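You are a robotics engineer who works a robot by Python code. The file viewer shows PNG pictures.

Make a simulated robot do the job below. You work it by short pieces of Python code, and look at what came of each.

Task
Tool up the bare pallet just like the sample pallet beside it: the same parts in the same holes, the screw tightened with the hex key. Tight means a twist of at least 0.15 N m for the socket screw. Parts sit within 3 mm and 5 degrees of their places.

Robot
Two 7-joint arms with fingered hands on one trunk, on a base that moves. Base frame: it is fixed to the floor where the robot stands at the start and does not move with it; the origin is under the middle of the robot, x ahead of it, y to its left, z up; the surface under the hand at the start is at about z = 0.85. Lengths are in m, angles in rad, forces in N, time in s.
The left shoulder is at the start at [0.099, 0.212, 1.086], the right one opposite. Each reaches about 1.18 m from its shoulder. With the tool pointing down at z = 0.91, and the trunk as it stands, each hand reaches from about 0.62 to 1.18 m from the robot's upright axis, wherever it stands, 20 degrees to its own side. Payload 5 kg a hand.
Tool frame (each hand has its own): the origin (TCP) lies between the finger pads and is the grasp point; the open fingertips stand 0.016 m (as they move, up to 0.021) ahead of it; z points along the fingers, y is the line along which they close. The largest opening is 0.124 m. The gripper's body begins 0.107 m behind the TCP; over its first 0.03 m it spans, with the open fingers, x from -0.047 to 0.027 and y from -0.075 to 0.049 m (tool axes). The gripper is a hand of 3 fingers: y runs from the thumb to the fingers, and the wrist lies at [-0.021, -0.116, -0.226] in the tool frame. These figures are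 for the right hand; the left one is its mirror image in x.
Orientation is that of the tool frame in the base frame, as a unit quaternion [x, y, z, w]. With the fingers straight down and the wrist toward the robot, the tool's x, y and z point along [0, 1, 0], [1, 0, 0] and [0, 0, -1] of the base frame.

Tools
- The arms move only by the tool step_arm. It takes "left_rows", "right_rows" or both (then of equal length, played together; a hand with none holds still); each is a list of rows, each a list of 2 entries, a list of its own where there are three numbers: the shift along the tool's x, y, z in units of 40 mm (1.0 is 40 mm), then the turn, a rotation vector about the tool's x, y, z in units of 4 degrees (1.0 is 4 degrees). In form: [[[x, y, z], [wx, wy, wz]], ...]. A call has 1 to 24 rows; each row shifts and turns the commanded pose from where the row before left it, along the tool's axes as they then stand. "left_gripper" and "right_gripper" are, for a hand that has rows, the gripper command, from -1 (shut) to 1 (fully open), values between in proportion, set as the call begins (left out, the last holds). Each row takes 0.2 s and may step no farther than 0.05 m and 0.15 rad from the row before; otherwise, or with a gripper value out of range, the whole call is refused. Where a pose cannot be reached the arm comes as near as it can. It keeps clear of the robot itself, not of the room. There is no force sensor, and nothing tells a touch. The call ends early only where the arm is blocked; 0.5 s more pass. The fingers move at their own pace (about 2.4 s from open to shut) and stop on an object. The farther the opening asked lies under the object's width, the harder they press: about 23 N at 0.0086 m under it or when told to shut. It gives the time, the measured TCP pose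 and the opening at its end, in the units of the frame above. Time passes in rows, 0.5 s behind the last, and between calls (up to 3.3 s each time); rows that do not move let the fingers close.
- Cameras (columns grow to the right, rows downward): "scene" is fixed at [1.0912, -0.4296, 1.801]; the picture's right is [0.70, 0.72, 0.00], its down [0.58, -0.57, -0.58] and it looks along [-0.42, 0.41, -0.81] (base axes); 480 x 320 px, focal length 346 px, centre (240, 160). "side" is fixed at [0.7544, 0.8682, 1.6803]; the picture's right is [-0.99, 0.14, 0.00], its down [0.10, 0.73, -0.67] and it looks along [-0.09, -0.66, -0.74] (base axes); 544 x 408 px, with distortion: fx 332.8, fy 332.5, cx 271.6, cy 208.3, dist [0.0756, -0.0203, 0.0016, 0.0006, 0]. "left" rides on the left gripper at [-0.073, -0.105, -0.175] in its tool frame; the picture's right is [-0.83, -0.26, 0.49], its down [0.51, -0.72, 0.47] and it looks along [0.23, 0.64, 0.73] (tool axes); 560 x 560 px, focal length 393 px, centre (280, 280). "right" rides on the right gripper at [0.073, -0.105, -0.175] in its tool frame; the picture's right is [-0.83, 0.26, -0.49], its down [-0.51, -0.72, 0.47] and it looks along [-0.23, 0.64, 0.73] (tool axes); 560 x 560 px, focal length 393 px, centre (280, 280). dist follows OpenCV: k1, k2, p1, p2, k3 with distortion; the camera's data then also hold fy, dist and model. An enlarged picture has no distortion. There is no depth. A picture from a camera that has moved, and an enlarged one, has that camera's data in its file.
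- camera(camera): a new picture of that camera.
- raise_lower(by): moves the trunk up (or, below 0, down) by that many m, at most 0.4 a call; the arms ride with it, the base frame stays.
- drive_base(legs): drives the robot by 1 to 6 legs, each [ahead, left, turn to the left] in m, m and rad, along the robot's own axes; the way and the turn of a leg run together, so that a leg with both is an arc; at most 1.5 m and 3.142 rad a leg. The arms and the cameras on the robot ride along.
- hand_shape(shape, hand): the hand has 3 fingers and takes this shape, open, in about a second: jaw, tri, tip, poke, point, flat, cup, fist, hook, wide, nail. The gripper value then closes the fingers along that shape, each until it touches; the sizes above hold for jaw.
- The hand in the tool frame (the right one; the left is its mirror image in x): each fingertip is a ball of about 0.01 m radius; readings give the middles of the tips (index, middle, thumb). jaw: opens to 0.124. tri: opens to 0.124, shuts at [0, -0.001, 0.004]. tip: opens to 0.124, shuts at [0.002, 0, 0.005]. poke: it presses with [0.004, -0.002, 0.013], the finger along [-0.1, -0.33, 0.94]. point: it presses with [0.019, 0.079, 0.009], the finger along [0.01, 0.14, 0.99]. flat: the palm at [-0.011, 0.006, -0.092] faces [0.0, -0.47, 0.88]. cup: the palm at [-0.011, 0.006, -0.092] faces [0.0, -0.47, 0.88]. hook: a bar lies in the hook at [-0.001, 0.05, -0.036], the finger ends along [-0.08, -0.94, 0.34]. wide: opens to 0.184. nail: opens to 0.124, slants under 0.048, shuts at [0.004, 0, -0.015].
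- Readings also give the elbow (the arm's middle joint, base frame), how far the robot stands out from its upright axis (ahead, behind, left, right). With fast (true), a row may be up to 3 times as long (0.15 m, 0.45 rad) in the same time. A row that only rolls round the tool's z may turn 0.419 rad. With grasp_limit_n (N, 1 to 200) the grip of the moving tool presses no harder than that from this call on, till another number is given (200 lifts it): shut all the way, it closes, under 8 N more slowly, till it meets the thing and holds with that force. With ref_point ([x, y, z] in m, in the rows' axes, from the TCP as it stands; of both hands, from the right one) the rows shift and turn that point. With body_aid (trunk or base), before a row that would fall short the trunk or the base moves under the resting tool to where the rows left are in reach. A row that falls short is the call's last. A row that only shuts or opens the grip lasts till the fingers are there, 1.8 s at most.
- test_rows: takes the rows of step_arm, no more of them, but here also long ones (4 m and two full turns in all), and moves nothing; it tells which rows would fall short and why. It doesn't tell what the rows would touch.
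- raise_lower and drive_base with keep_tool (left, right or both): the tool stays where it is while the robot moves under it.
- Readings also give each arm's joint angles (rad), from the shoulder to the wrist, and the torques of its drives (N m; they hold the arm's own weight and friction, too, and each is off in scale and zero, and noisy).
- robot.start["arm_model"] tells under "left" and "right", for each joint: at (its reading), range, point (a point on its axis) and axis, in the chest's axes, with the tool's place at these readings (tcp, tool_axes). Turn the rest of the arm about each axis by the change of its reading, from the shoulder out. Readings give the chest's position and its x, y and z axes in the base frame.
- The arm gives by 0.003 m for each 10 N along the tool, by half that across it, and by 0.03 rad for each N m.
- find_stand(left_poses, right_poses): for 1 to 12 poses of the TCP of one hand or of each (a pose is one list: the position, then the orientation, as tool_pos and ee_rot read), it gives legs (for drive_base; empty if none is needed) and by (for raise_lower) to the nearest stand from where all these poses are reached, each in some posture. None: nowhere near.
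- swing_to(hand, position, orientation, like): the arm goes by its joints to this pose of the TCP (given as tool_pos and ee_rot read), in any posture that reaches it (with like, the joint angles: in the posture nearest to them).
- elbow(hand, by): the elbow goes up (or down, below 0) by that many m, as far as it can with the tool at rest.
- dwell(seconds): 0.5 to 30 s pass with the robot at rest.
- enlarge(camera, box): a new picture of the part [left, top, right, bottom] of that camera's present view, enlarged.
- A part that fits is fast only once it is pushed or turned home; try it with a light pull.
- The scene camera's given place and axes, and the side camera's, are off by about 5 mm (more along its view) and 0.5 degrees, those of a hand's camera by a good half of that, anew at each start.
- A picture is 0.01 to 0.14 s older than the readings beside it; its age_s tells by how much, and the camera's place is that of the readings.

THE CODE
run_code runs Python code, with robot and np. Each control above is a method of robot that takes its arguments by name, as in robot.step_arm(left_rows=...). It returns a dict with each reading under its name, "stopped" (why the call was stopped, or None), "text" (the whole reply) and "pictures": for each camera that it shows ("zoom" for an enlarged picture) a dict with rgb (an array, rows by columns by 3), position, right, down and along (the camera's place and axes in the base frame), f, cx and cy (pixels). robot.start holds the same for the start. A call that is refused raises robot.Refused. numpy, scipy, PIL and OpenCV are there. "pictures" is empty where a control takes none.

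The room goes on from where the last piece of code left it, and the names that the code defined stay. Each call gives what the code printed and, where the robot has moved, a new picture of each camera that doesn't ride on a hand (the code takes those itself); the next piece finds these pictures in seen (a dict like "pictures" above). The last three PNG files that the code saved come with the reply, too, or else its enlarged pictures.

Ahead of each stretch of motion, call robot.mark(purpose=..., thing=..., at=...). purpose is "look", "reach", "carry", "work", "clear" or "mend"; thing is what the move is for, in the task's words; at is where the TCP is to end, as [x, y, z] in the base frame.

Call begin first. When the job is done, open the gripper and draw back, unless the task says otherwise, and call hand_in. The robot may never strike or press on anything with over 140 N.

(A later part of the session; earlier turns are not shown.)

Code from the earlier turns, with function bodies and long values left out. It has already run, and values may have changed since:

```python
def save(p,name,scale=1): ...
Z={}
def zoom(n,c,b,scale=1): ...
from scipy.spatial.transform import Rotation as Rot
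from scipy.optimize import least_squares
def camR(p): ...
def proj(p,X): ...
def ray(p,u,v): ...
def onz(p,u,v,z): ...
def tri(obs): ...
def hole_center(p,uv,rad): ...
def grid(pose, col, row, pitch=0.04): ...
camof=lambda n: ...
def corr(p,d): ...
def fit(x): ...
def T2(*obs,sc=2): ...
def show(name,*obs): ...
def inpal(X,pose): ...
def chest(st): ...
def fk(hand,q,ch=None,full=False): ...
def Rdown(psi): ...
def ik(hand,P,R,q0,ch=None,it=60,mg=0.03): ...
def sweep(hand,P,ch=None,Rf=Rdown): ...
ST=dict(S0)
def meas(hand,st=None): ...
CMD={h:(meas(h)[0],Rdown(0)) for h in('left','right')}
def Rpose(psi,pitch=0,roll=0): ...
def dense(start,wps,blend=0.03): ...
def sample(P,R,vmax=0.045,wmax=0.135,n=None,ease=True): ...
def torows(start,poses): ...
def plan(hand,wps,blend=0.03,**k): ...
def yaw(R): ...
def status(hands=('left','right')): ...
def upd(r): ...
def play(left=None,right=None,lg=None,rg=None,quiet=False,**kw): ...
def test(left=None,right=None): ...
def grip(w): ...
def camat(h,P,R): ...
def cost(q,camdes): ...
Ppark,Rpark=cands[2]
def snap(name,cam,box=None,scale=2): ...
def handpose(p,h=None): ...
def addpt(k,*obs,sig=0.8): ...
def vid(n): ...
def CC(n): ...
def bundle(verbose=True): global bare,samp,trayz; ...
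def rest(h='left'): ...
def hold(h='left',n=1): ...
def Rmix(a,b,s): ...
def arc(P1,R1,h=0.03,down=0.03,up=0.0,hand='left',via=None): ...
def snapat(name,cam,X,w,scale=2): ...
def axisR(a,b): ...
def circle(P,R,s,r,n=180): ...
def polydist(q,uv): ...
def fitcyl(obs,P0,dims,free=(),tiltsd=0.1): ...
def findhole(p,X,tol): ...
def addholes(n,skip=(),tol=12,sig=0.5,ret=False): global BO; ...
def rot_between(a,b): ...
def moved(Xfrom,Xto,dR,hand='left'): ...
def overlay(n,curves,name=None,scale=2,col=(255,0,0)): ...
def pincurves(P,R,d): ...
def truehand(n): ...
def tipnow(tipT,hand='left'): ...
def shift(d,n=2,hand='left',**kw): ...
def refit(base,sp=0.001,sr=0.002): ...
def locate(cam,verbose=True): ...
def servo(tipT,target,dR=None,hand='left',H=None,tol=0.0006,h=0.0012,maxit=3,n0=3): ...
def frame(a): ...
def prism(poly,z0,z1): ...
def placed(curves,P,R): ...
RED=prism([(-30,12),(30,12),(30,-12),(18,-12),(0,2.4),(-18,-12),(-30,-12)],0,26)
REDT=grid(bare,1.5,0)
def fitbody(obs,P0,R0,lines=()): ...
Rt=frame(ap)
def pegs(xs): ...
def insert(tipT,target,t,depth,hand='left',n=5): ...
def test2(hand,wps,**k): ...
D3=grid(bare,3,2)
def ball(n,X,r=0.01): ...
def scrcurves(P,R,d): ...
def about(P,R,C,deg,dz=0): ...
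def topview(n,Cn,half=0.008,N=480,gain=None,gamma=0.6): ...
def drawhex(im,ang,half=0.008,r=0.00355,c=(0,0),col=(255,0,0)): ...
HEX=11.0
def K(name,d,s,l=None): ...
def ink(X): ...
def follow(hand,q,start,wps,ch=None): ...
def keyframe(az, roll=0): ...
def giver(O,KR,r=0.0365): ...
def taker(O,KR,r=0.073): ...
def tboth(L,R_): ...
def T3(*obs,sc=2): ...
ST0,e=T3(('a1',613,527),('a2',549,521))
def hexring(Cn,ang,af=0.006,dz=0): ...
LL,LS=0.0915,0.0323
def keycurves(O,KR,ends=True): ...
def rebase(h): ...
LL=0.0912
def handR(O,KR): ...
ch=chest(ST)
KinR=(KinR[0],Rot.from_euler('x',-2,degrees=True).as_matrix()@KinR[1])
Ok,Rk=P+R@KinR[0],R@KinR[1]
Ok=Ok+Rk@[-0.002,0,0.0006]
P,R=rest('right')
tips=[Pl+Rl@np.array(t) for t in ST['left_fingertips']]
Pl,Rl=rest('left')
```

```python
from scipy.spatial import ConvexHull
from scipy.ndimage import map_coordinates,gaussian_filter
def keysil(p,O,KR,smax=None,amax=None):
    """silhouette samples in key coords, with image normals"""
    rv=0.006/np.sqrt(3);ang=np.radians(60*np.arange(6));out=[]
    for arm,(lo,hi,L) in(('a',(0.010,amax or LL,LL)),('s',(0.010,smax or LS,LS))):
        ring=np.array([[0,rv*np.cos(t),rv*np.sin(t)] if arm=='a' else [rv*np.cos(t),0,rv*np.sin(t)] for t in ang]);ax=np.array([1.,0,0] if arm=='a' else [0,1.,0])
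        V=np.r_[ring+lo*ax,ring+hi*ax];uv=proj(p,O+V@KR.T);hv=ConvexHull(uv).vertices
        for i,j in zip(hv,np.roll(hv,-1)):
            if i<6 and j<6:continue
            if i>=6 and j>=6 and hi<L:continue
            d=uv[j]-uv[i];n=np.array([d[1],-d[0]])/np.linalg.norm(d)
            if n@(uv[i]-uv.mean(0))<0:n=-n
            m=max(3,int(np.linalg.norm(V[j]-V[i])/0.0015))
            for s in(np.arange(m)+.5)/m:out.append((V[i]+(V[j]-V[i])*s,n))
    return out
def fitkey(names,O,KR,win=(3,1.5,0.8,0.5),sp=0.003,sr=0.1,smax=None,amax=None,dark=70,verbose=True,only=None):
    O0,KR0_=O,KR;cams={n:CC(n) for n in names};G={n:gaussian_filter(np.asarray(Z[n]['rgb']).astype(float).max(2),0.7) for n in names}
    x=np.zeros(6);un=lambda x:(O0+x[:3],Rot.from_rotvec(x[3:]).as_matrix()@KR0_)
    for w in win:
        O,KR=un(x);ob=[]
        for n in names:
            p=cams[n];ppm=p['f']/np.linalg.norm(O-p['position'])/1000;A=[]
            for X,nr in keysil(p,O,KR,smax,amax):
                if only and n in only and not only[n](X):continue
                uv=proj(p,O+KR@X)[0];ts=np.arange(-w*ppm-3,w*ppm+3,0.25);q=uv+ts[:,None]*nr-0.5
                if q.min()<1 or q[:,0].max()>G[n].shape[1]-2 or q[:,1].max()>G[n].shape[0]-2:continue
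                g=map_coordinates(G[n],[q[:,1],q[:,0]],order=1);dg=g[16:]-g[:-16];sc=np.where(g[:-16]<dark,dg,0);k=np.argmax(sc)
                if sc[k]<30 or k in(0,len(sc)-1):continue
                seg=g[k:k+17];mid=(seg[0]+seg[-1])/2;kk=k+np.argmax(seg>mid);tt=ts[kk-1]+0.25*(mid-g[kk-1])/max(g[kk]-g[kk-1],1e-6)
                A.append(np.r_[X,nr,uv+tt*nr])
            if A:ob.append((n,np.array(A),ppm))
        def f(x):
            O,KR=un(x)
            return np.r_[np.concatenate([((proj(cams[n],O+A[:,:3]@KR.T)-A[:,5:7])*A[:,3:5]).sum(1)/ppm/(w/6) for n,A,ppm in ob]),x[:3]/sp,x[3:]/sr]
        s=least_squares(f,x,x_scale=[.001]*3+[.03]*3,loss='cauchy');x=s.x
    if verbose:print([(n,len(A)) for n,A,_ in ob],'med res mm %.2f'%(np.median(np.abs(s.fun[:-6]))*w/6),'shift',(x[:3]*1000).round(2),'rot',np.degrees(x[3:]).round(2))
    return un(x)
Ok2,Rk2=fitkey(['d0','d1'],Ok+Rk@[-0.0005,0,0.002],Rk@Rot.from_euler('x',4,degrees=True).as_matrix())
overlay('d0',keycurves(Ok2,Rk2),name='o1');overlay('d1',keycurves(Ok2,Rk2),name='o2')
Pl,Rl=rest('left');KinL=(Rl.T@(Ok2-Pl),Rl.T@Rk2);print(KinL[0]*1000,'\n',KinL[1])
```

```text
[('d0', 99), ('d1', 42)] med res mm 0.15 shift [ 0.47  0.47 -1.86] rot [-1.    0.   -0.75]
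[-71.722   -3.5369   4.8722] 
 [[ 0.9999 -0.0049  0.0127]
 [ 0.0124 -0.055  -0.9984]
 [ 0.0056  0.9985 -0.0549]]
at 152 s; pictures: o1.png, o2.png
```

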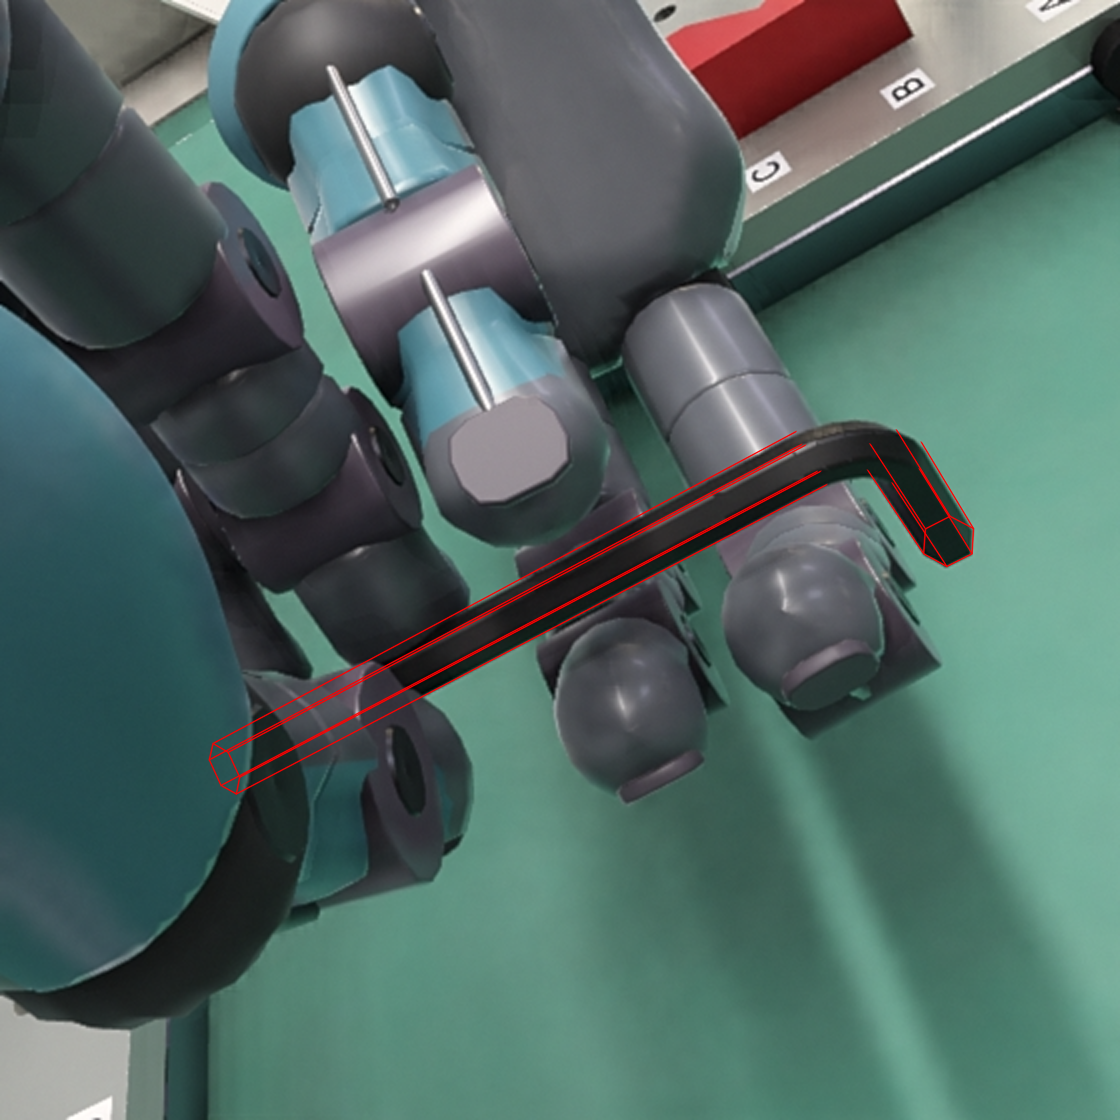

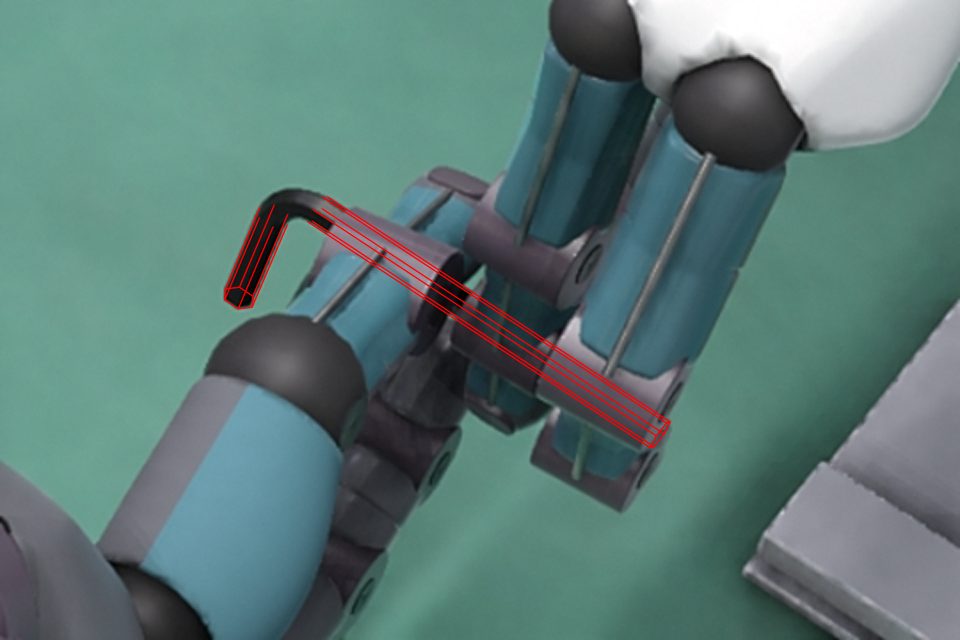

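```python
def handL(O,KR):
    R=KR@KinL[1].T;return O-R@KinL[0],R
def keyat(alpha,h):  # tip h above the screw top
    return ST0+[0,0,h+LS],keyframe(alpha,90)
Pr,Rr=CMD['right'];Pl,Rl=CMD['left']
Rp=plan('right',[(Pr+Rr@[-0.001,0,-0.04],Rr),(Pr+[-0.04,-0.12,0.05],Rmix(Rr,Rpark,.15)),(np.array([0.66,-0.38,1.02]),Rmix(Rr,Rpark,.8)),(Ppark,Rpark)],blend=0.02,n=24)
T=handL(*keyat(131,0.012))
Lp=hold('left',6)+plan('left',[(np.array([0.83,-0.14,0.99]),Rmix(Rl,T[1],.8)),(T[0]+[0,0,0.012],T[1]),T],blend=0.02,n=24)
Rp2=Rp+[Rp[-1]]*6
print(np.round([np.linalg.norm(a[0]-b[0]) for a,b in zip(Lp,Rp2)],2))
for ps in(Rp,Lp):print(max(Rot.from_matrix(a[1].T@b[1]).magnitude() for a,b in zip(ps[1:],ps[:-1])),max(np.linalg.norm(a[0]-b[0]) for a,b in zip(ps[1:],ps[:-1])))
ix=[int(round(i)) for i in np.linspace(0,29,24)]
r=robot.test_rows(left_rows=torows(CMD['left'],[Lp[i] for i in ix]),right_rows=torows(CMD['right'],[Rp2[i] for i in ix]));print(r['text'])
ql=np.array(ST['left_joint angles']);q,e=follow('left',ql,CMD['left'],[T],ch);print(q.round(2),e)
s=T
for al in(101,71,41,11,-19,-49):
    w=handL(*keyat(al,-0.004));q,e=follow('left',q,s,[w],ch);s=w;print(al,q.round(2),round(e,4))
for al in(110,115,120,125,131):
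    print(al,(Rt.T@(D3+frame(al)@[0.085,0,0]-REDT)*1000).round(1))
print([np.round(np.array(c)[[0,len(c)//2]],4).tolist() for c in RED][:3], REDT, Rt)
```

```text
[0.04 0.06 0.09 0.12 0.15 0.18 0.2  0.22 0.23 0.25 0.26 0.27 0.29 0.3  0.31 0.33 0.34 0.36 0.37 0.39 0.41 0.43 0.44 0.44 0.43 0.41 0.4  0.39 0.38 0.38]
0.12336837893622343 0.03820612264291385
0.1014787230673286 0.014659469964208222
every row is in reach
left fingertips at the last pose, as now bent (base frame): [[0.842, -0.198, 0.947], [0.827, -0.179, 0.948], [0.821, -0.206, 0.948]]
right fingertips at the last pose, as now bent (base frame): [[0.634, -0.499, 0.946], [0.641, -0.523, 0.951], [0.601, -0.522, 0.93]]
[ 2.33 -0.05 -1.57  1.25  1.04 -1.89  1.91] 9.651712501891845e-05
101 [ 2.32  0.1  -1.58  1.39  0.98 -1.54  1.49] 0.0
71 [ 2.28  0.18 -1.54  1.33  1.09 -1.18  0.93] 0.0
41 [ 2.21  0.13 -1.43  1.08  1.43 -1.01  0.13] 0.0
11 [ 2.19 -0.11 -1.25  0.56  1.76 -1.2  -0.77] 0.0001
-19 [ 2.19 -0.23 -1.15  0.36  1.84 -1.5  -1.3 ] 0.0554
-49 [ 2.19 -0.25 -1.11  0.36  1.82 -1.77 -1.65] 0.1094
110 [39.   2.4  0. ]
115 [31.9  0.2  0. ]
120 [25.  -2.5  0. ]
125 [18.4 -5.9  0. ]
131 [ 10.9 -10.6   0. ]
[[[-0.03, 0.012, 0.0], [0.0, 0.0024, 0.0]], [[-0.03, 0.012, 0.026], [0.0, 0.0024, 0.026]], [[-0.03, 0.012, 0.0], [-0.03, 0.012, 0.026]]] [ 0.8073 -0.1803  0.8773] [[ 0.995  -0.0996  0.    ]
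 [ 0.0996  0.995   0.    ]
 [ 0.      0.      1.    ]]
at 152 s; pictures: scene, side
```

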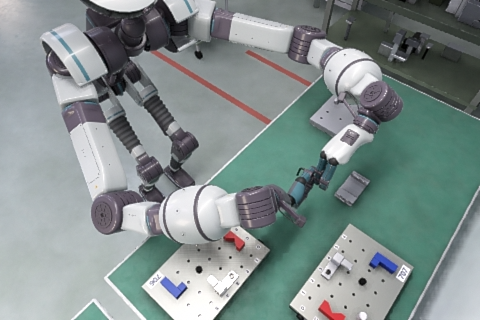

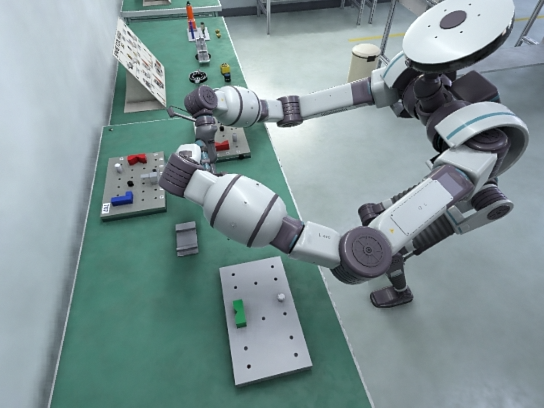

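```python
W1=(Pr+[-0.02,-0.085,0.03],Rmix(Rr,Rpark,.06))
robot.mark(purpose='clear',thing='hex key',at=W1[0].tolist())
r=play(right=plan('right',[(Pr+Rr@[-0.001,0,-0.035],Rr),W1],blend=0.015,n=6),quiet=True)
snapat('d2','left',Ok+0.04*Rk[:,0],260,0)
O3,R3=fitkey(['d2'],Ok2,Rk2,sp=0.001,sr=0.03)
if not r.get('stopped') and np.linalg.norm(O3-Ok2)<0.004:
    Rp=plan('right',[(np.array([0.68,-0.34,1.03]),Rmix(Rr,Rpark,.75)),(Ppark,Rpark)],blend=0.05,n=21)
    Lp=hold('left',2)+plan('left',[(np.array([0.83,-0.15,0.99]),Rmix(Rl,T[1],.8)),(T[0]+[0,0,0.012],T[1]),T],blend=0.02,n=22)
    robot.mark(purpose='carry',thing='hex key',at=T[0].tolist())
    play(left=Lp,right=Rp,rg=1)
    locate('left');locate('right')
    snapat('e0','left',ST0+[-0.01,0.012,0.025],200);snapat('e1','right',ST0+[-0.02,0.02,0.025],110);snapat('e2','scene',ST0+[-0.02,0.02,0.025],60)
```

```text
[('d2', 107)] med res mm 0.02 shift [ 0.99 -8.64 -7.6 ] rot [1.8  0.12 0.04]
at 154 s; pictures: scene, side, 706_zoom.png
```

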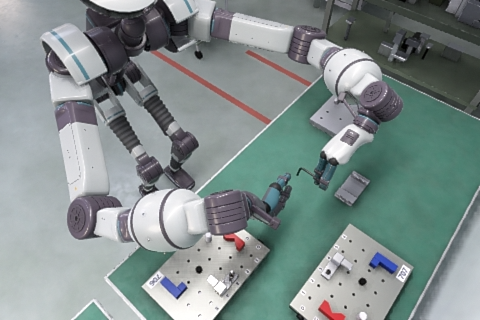

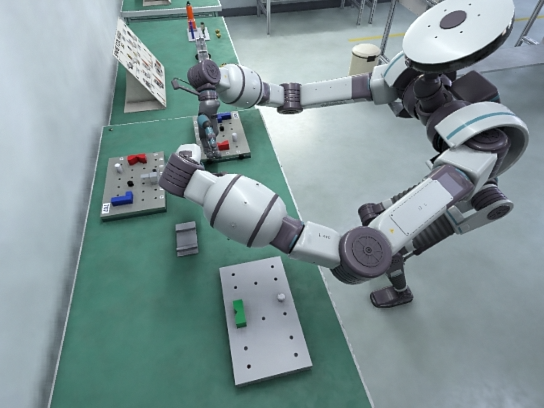

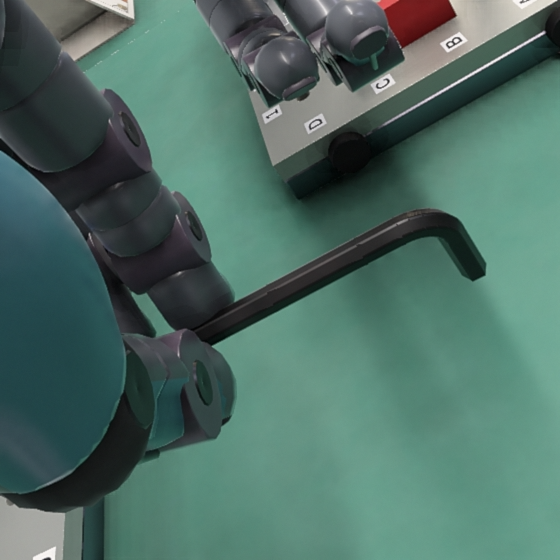

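```python
def fitkey(names,O,KR,win=(3,1.5,0.8,0.5),sp=0.003,sr=0.1,smax=None,amax=None,dark=70,verbose=True,only=None):
    O0,KR0_=O,KR;cams={n:CC(n) for n in names};G={n:gaussian_filter(np.asarray(Z[n]['rgb']).astype(float).max(2),0.7) for n in names}
    x=np.zeros(6+len(names));un=lambda x:(O0+x[:3],Rot.from_rotvec(x[3:6]).as_matrix()@KR0_)
    for w in win:
        O,KR=un(x);ob=[]
        for i,n in enumerate(names):
            p=cams[n];ppm=p['f']/np.linalg.norm(O-p['position'])/1000;A=[]
            for X,nr in keysil(p,O,KR,smax,amax):
                if only and n in only and not only[n](X):continue
                uv=proj(p,O+KR@X)[0];ts=np.arange(-w*ppm-3,w*ppm+3,0.25);q=uv+ts[:,None]*nr-0.5
                if q.min()<1 or q[:,0].max()>G[n].shape[1]-2 or q[:,1].max()>G[n].shape[0]-2:continue
                g=map_coordinates(G[n],[q[:,1],q[:,0]],order=1);dg=g[16:]-g[:-16];sc=np.where(g[:-16]<dark,dg,0);k=np.argmax(sc)
                if sc[k]<30 or k in(0,len(sc)-1):continue
                seg=g[k:k+17];mid=(seg[0]+seg[-1])/2;kk=k+np.argmax(seg>mid);tt=ts[kk-1]+0.25*(mid-g[kk-1])/max(g[kk]-g[kk-1],1e-6)
                A.append(np.r_[X,nr,uv+tt*nr])
            if A:ob.append((n,np.array(A),ppm,i))
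        def f(x):
            O,KR=un(x)
            return np.concatenate([(((proj(cams[n],O+A[:,:3]@KR.T)-A[:,5:7])*A[:,3:5]).sum(1)/ppm-x[6+i])/(w/4) for n,A,ppm,i in ob])
        def g_(x):
            r=f(x);return np.r_[np.sign(r)*np.sqrt(np.log1p(r*r)),x[:3]/sp,x[3:6]/sr,(x[6:]-0.15)/0.15]
        s=least_squares(g_,x,x_scale=[.001]*3+[.03]*3+[.1]*len(names));x=s.x
    if verbose:print([(n,len(A)) for n,A,_,_ in ob],'med res mm %.2f'%(np.median(np.abs(f(x)))*w/4),'shift',(x[:3]*1000).round(2),'rot',np.degrees(x[3:6]).round(2),'thin',x[6:].round(2))
    return un(x)
O3,R3=fitkey(['d2'],Ok2,Rk2,sp=0.001,sr=0.03)
Rp=plan('right',[(np.array([0.68,-0.34,1.03]),Rmix(Rr,Rpark,.75)),(Ppark,Rpark)],blend=0.05,n=21)
Lp=hold('left',2)+plan('left',[(np.array([0.83,-0.15,0.99]),Rmix(Rl,T[1],.8)),(T[0]+[0,0,0.012],T[1]),T],blend=0.02,n=22)
robot.mark(purpose='carry',thing='hex key',at=T[0].tolist())
play(left=Lp,right=Rp,rg=1)
locate('left');locate('right')
snapat('e0','left',ST0+[-0.01,0.012,0.025],200);snapat('e1','right',ST0+[-0.02,0.02,0.025],110);snapat('e2','scene',ST0+[-0.02,0.02,0.025],60)
```

```text
[('d2', 101)] med res mm 0.03 shift [ 0.06 -0.09 -0.21] rot [ 0.19 -0.06  0.1 ] thin [0.18]
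left [ 0.8304 -0.1977  0.9517] psi 41.6 err mm [0.6 0.4 0.2] deg [-0.07  0.16 -0.13] grip 0.0015
   tips [[-8.7, 7.0, 5.5], [16.0, 8.5, 4.7], [-0.2, -12.8, 3.3]] q [2.409, -0.058, -1.635, 1.246, 1.14, -1.854, 1.93]
right [ 0.6196 -0.5138  0.9411] psi 22.0 err mm [ 5.5 -1.3  1.4] deg [0.03 0.17 0.1 ] grip 0.1238
   tips [[8.7, 71.1, 4.0], [-15.5, 70.2, 5.3], [-0.2, -72.3, 2.0]] q [1.391, 1.983, -0.942, 2.211, -1.963, 0.173, -2.754]
left 7 holes rms 0.40 [-0.8   0.04  1.04  0.72 -0.48  1.69]
right 11 holes rms 0.23 [ 0.2  -0.07 -0.49  0.41 -0.31 -0.48]
at 160 s; pictures: scene, side, e0.png, e1.png, e2.png
```

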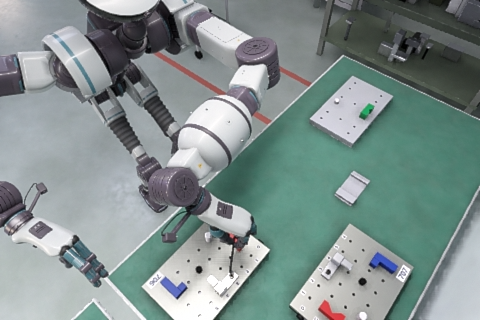

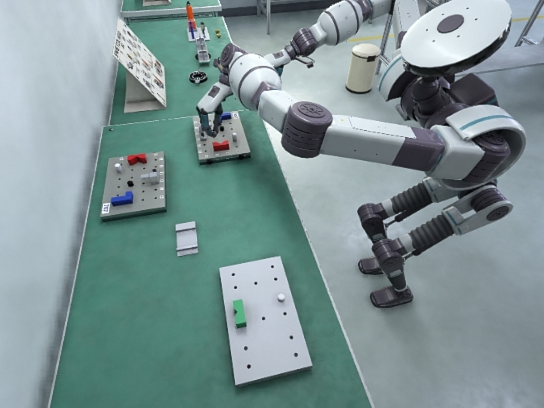

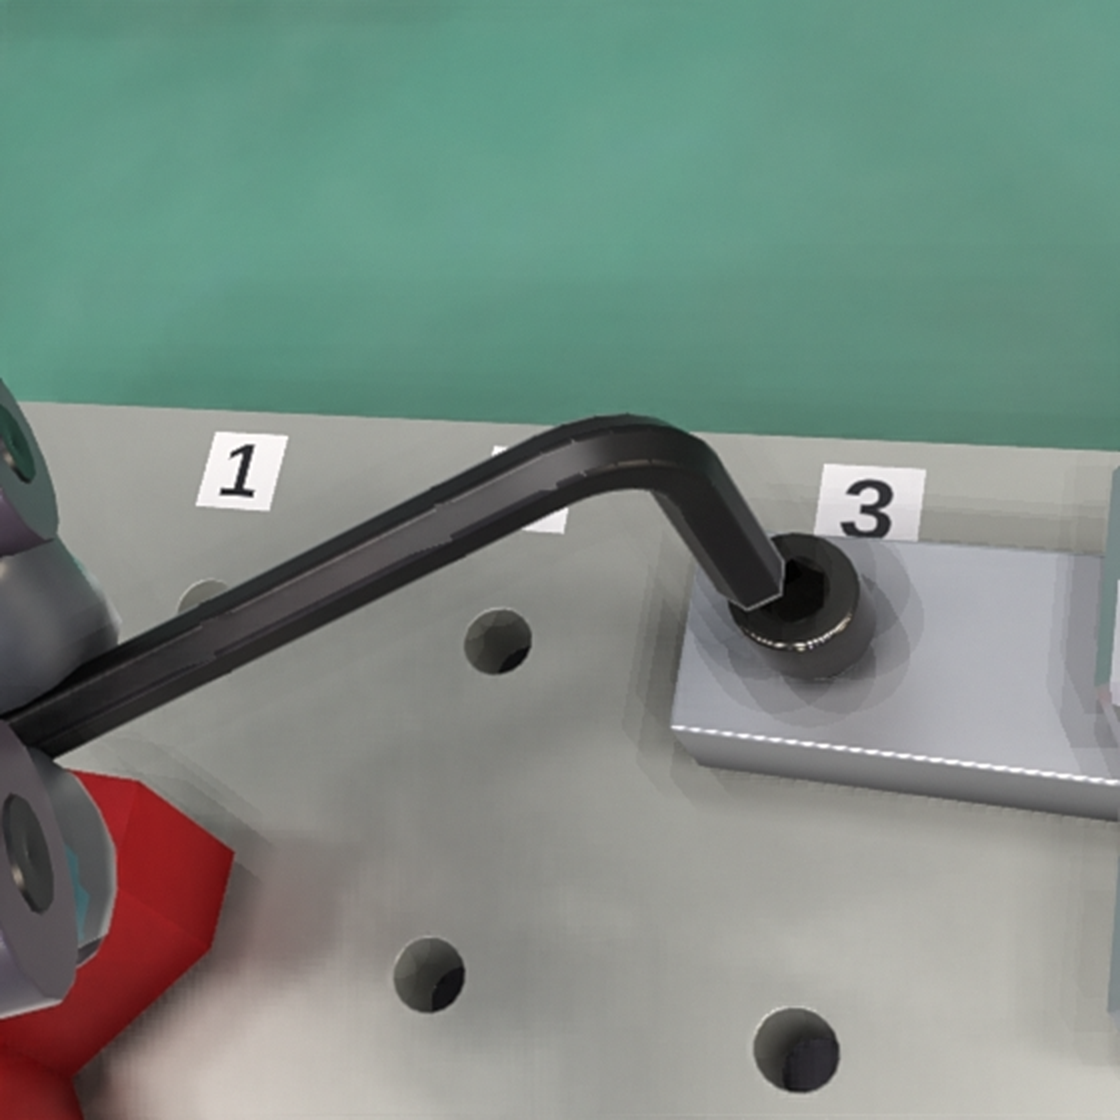

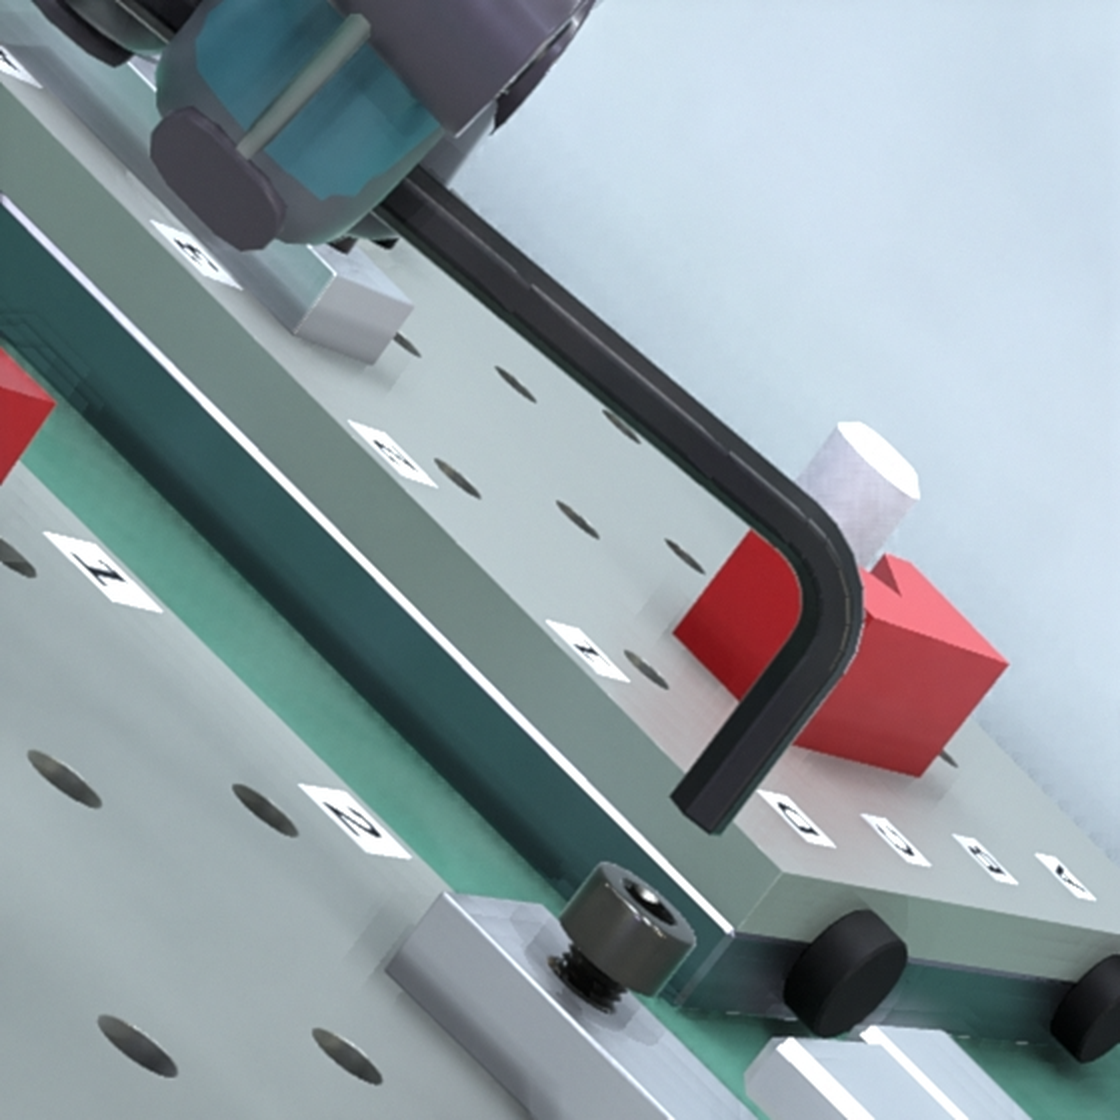

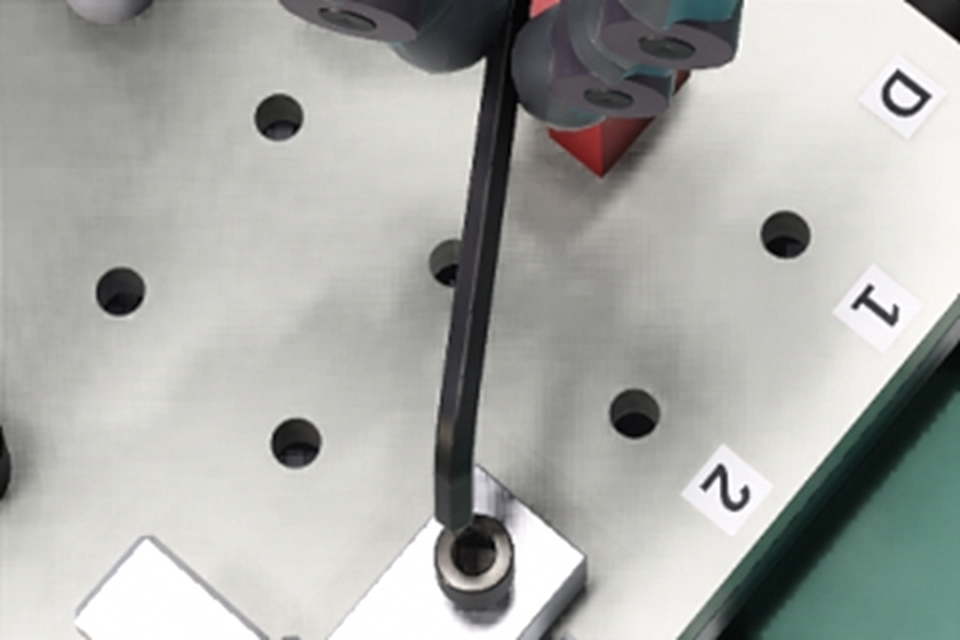

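```python
def keyinfo(O,KR,ref=None):
    ref=ST0 if ref is None else ref
    tip=O+LS*KR[:,1];a,s,n=KR.T;al=np.degrees(np.arctan2(a[1],a[0]));F=keyframe(al,90)
    print('tip-screwtop mm',((tip-ref)*1000).round(2),'alpha %.2f droop %.2f lean(tip toward n) %.2f'%(al,np.degrees(np.arcsin(-a[2])),np.degrees(np.arcsin(s@F[:,2]))))
    return tip
Pl,Rl=rest('left');O,KR=Pl+Rl@KinL[0],Rl@KinL[1]
Oa,Ra=fitkey(['e0','e1'],O,KR);keyinfo(Oa,Ra)
Ob,Rb=fitkey(['e0','e1','e2'],O,KR);keyinfo(Ob,Rb)
def headcurves(Tp,ang=None):
    return [circle(Tp,np.eye(3),0,0.006),circle(Tp,np.eye(3),0,0.00375),circle(Tp,np.eye(3),-0.008,0.0065)]+([hexring(Tp,ang,dz=-0.0005)] if ang is not None else [])
snapat('e3','left',ST0+[0,0,0.006],60,0);snapat('e4','right',ST0+[0,0,0.006],40,0);snapat('e5','scene',ST0+[0,0,0.006],24,0)
for n in('e3','e4','e5'):overlay(n,keycurves(Ob,Rb)+headcurves(ST0,HEX),name='o'+n)
```

```text
[('e0', 98), ('e1', 102)] med res mm 0.02 shift [-1.86 -0.28 -0.08] rot [-0.9   0.89 -1.64] thin [0.15 0.13]
tip-screwtop mm [-4.04 -0.08 12.44] alpha 129.24 droop -0.02 lean(tip toward n) 1.43
[('e0', 97), ('e1', 102), ('e2', 93)] med res mm 0.04 shift [-1.95 -0.34 -0.03] rot [-0.99  0.97 -1.7 ] thin [0.15 0.14 0.13]
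tip-screwtop mm [-4.18 -0.18 12.49] alpha 129.18 droop 0.00 lean(tip toward n) 1.55
at 160 s; pictures: oe3.png, oe4.png, oe5.png
```

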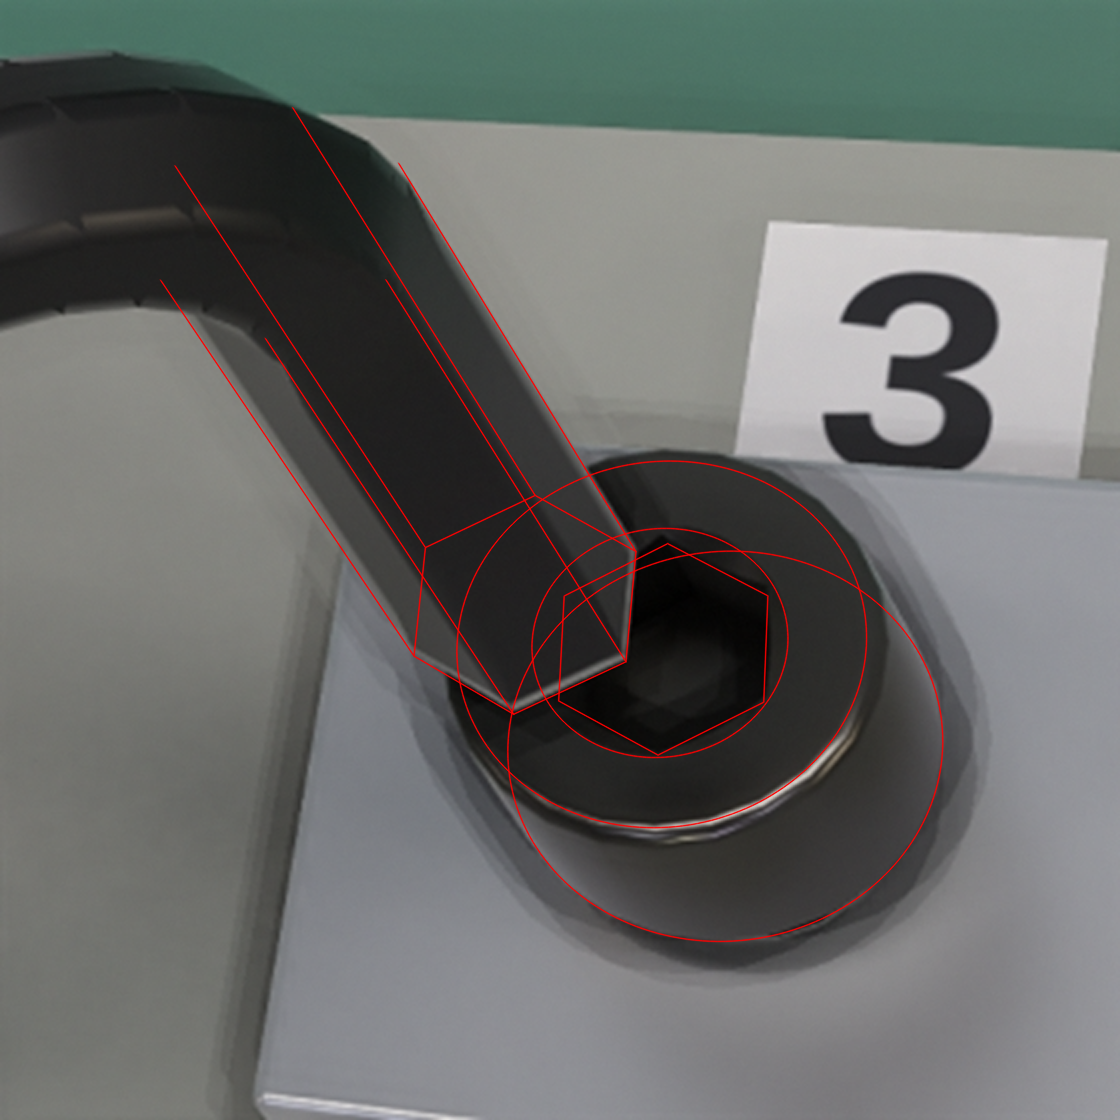

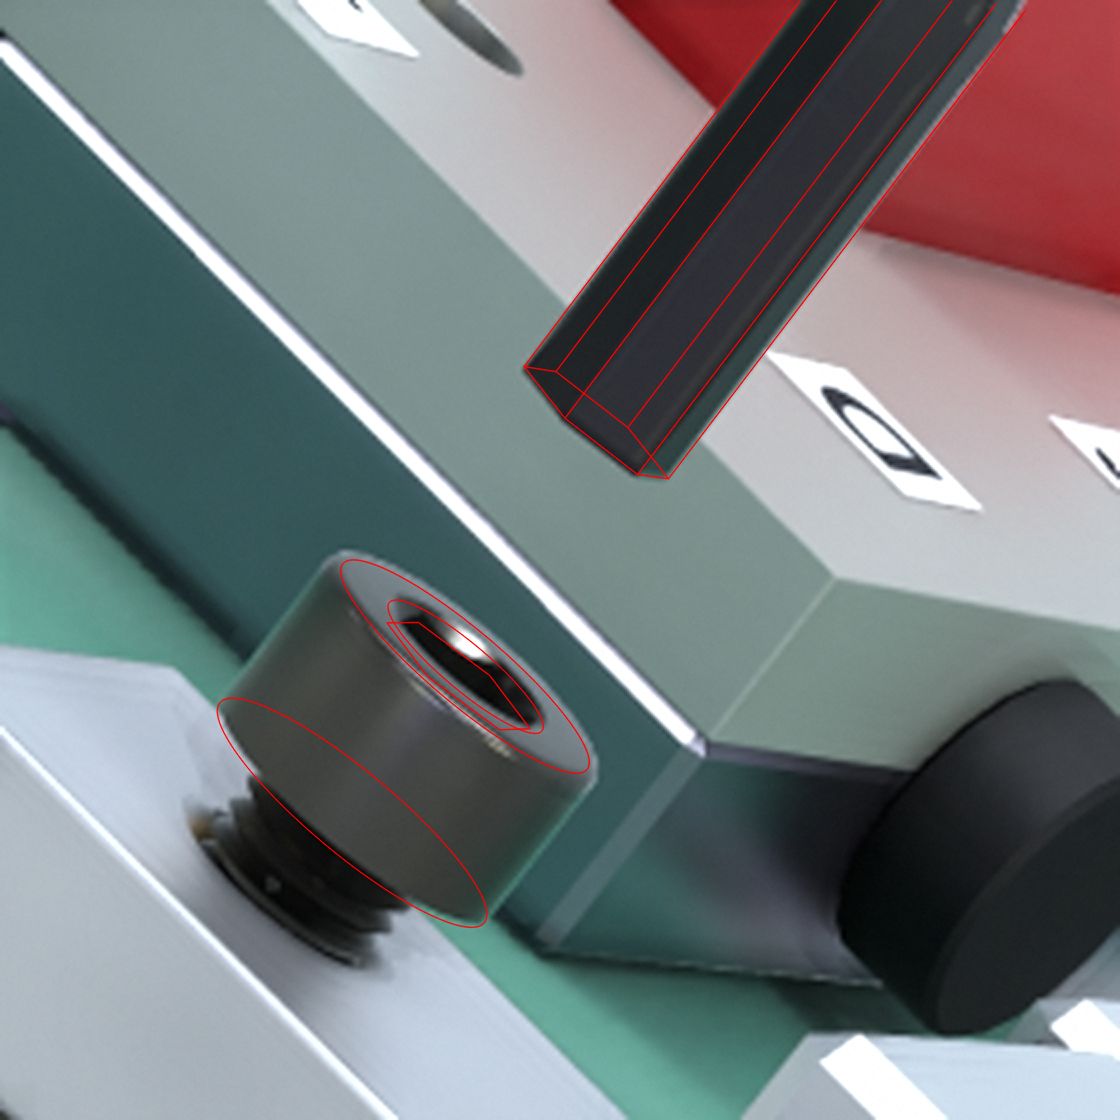

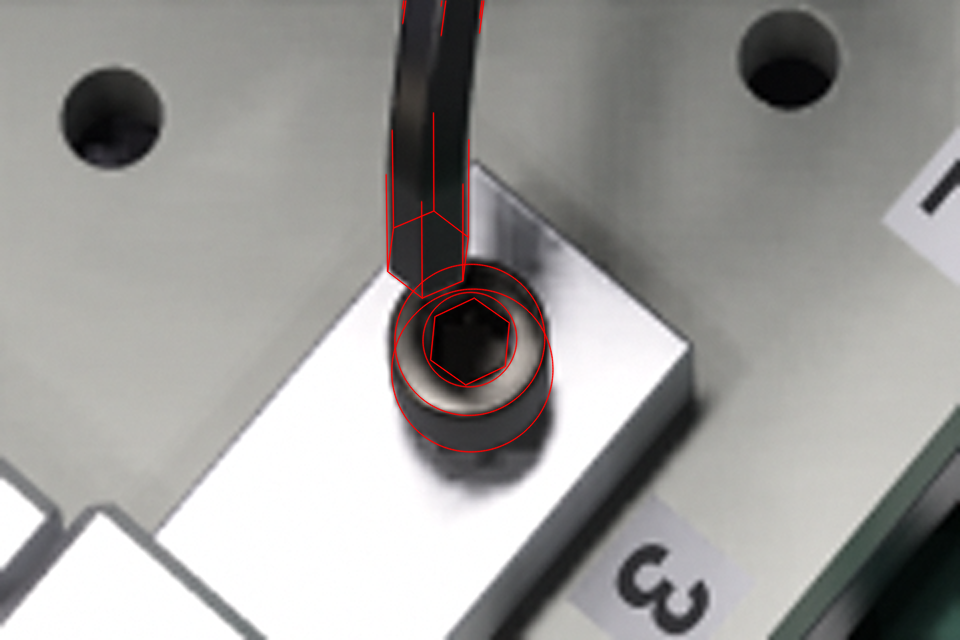

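```python
KN=[0]
def keynow(guess=None,cams=('left','right','scene'),smax=None,loc=True,show=False,**k):
    global KinL
    KN[0]+=1;b='k%d'%KN[0]
    if loc and 'left' in cams:locate('left',False)
    Pl,Rl=rest('left');O,KR=guess if guess is not None else (Pl+Rl@KinL[0],Rl@KinL[1])
    c=O+0.028*KR[:,0]+0.012*KR[:,1];ns=[]
    for cam,w in(('left',230),('right',110),('scene',60)):
        if cam in cams:snapat(b+cam[0],cam,c,w,0);ns.append(b+cam[0])
    O,KR=fitkey(ns,O,KR,smax=smax,**k);keyinfo(O,KR)
    if guess is None:KinL=(Rl.T@(O-Pl),Rl.T@KR)
    if show:
        for n in ns:overlay(n,keycurves(O,KR),name='o'+n[-1])
    return O,KR
def keypose(K0,K1,hand='left'):
    dR=K1[1]@K0[1].T;P,R=CMD[hand];return K1[0]+dR@(P-K0[0]),dR@R
Pl,Rl=rest('left');KinL=(Rl.T@(Ob-Pl),Rl.T@Rb)
W=keypose((Ob,Rb),keyat(131,0.0013))
robot.mark(purpose='carry',thing='hex key',at=(W[0]-[0,0,0.005]).tolist())
play(left=plan('left',[W],n=4))
K=keynow()
def closeups(c,wl=60,wr=40,ws=24):
    snapat('zl','left',c,wl);snapat('zr','right',c,wr);snapat('zs','scene',c,ws)
closeups(ST0)
```

```text
left [ 0.8316 -0.1988  0.9398] psi 43.7 err mm [ 0.1  1.2 -0.6] deg [-0.13  0.1   0.15] grip 0.0015
   tips [[-8.7, 7.0, 5.5], [16.0, 8.5, 4.7], [-0.2, -12.8, 3.3]] q [2.396, -0.077, -1.651, 1.23, 1.119, -1.868, 1.965]
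[('k1l', 7), ('k1r', 103), ('k1s', 91)] med res mm 0.05 shift [-1.06  0.77  1.06] rot [ 0.4  -0.37 -0.07] thin [0.08 0.13 0.12]
tip-screwtop mm [1.04 0.42 1.1 ] alpha 131.12 droop 0.15 lean(tip toward n) -0.59
at 161 s; pictures: scene, side, zl.png, zr.png, zs.png
```

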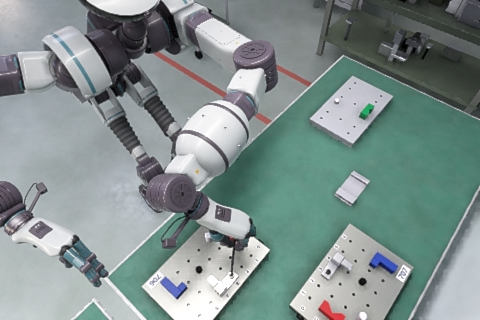

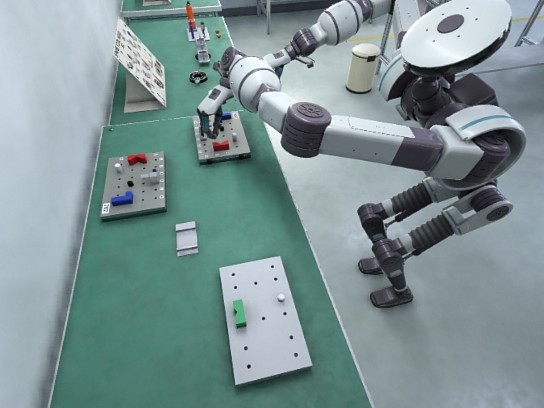

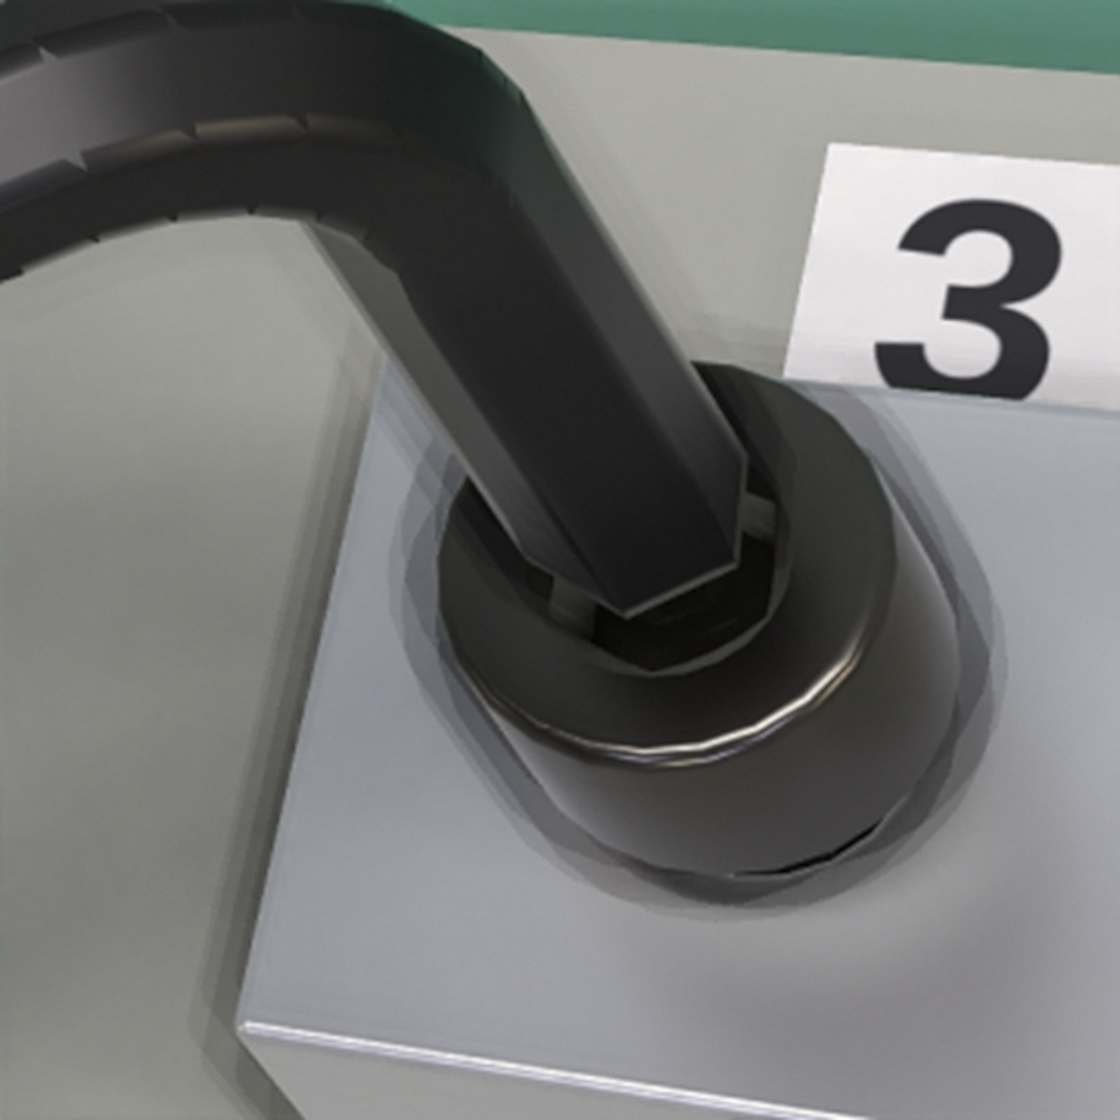

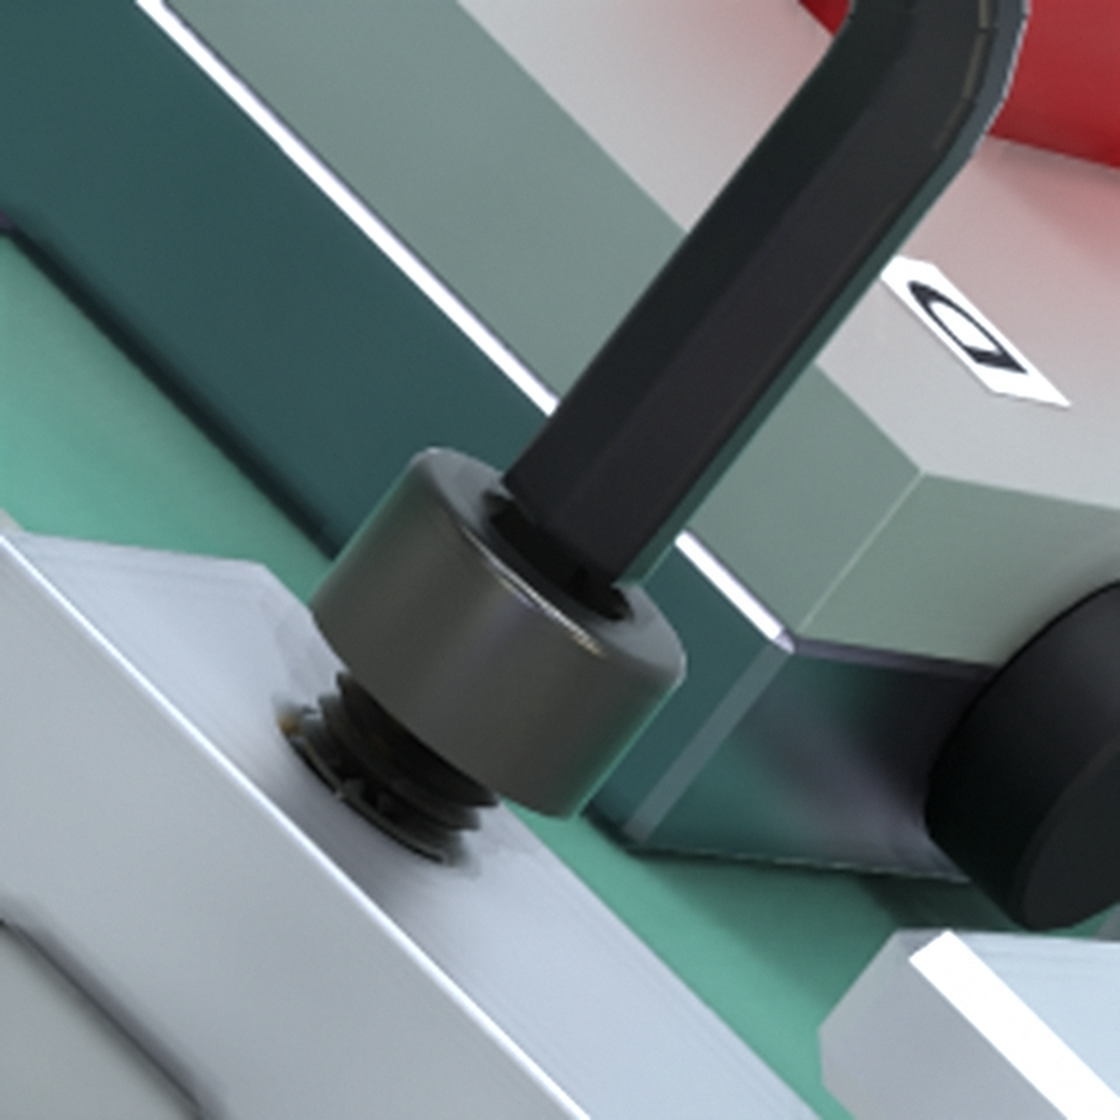

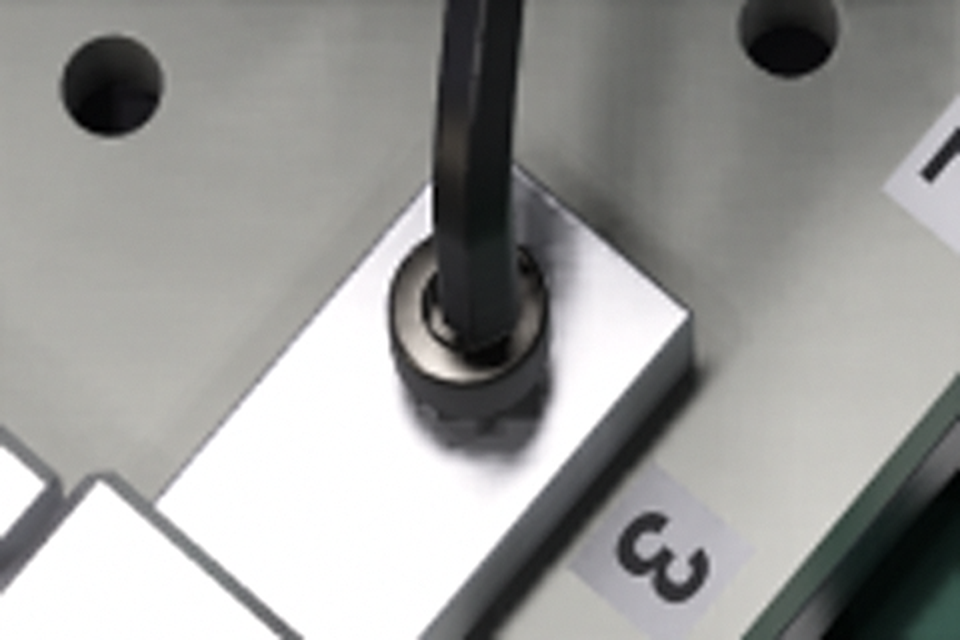

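```python
locate('left')
for n in('k1l','zl','zs'):overlay(n,keycurves(*K)+headcurves(ST0,HEX),name='o'+n)
```

```text
left 0 holes rms 0.00 [0. 0. 0. 0. 0. 0.]
at 161 s; pictures: ok1l.png, ozl.png, ozs.png
```

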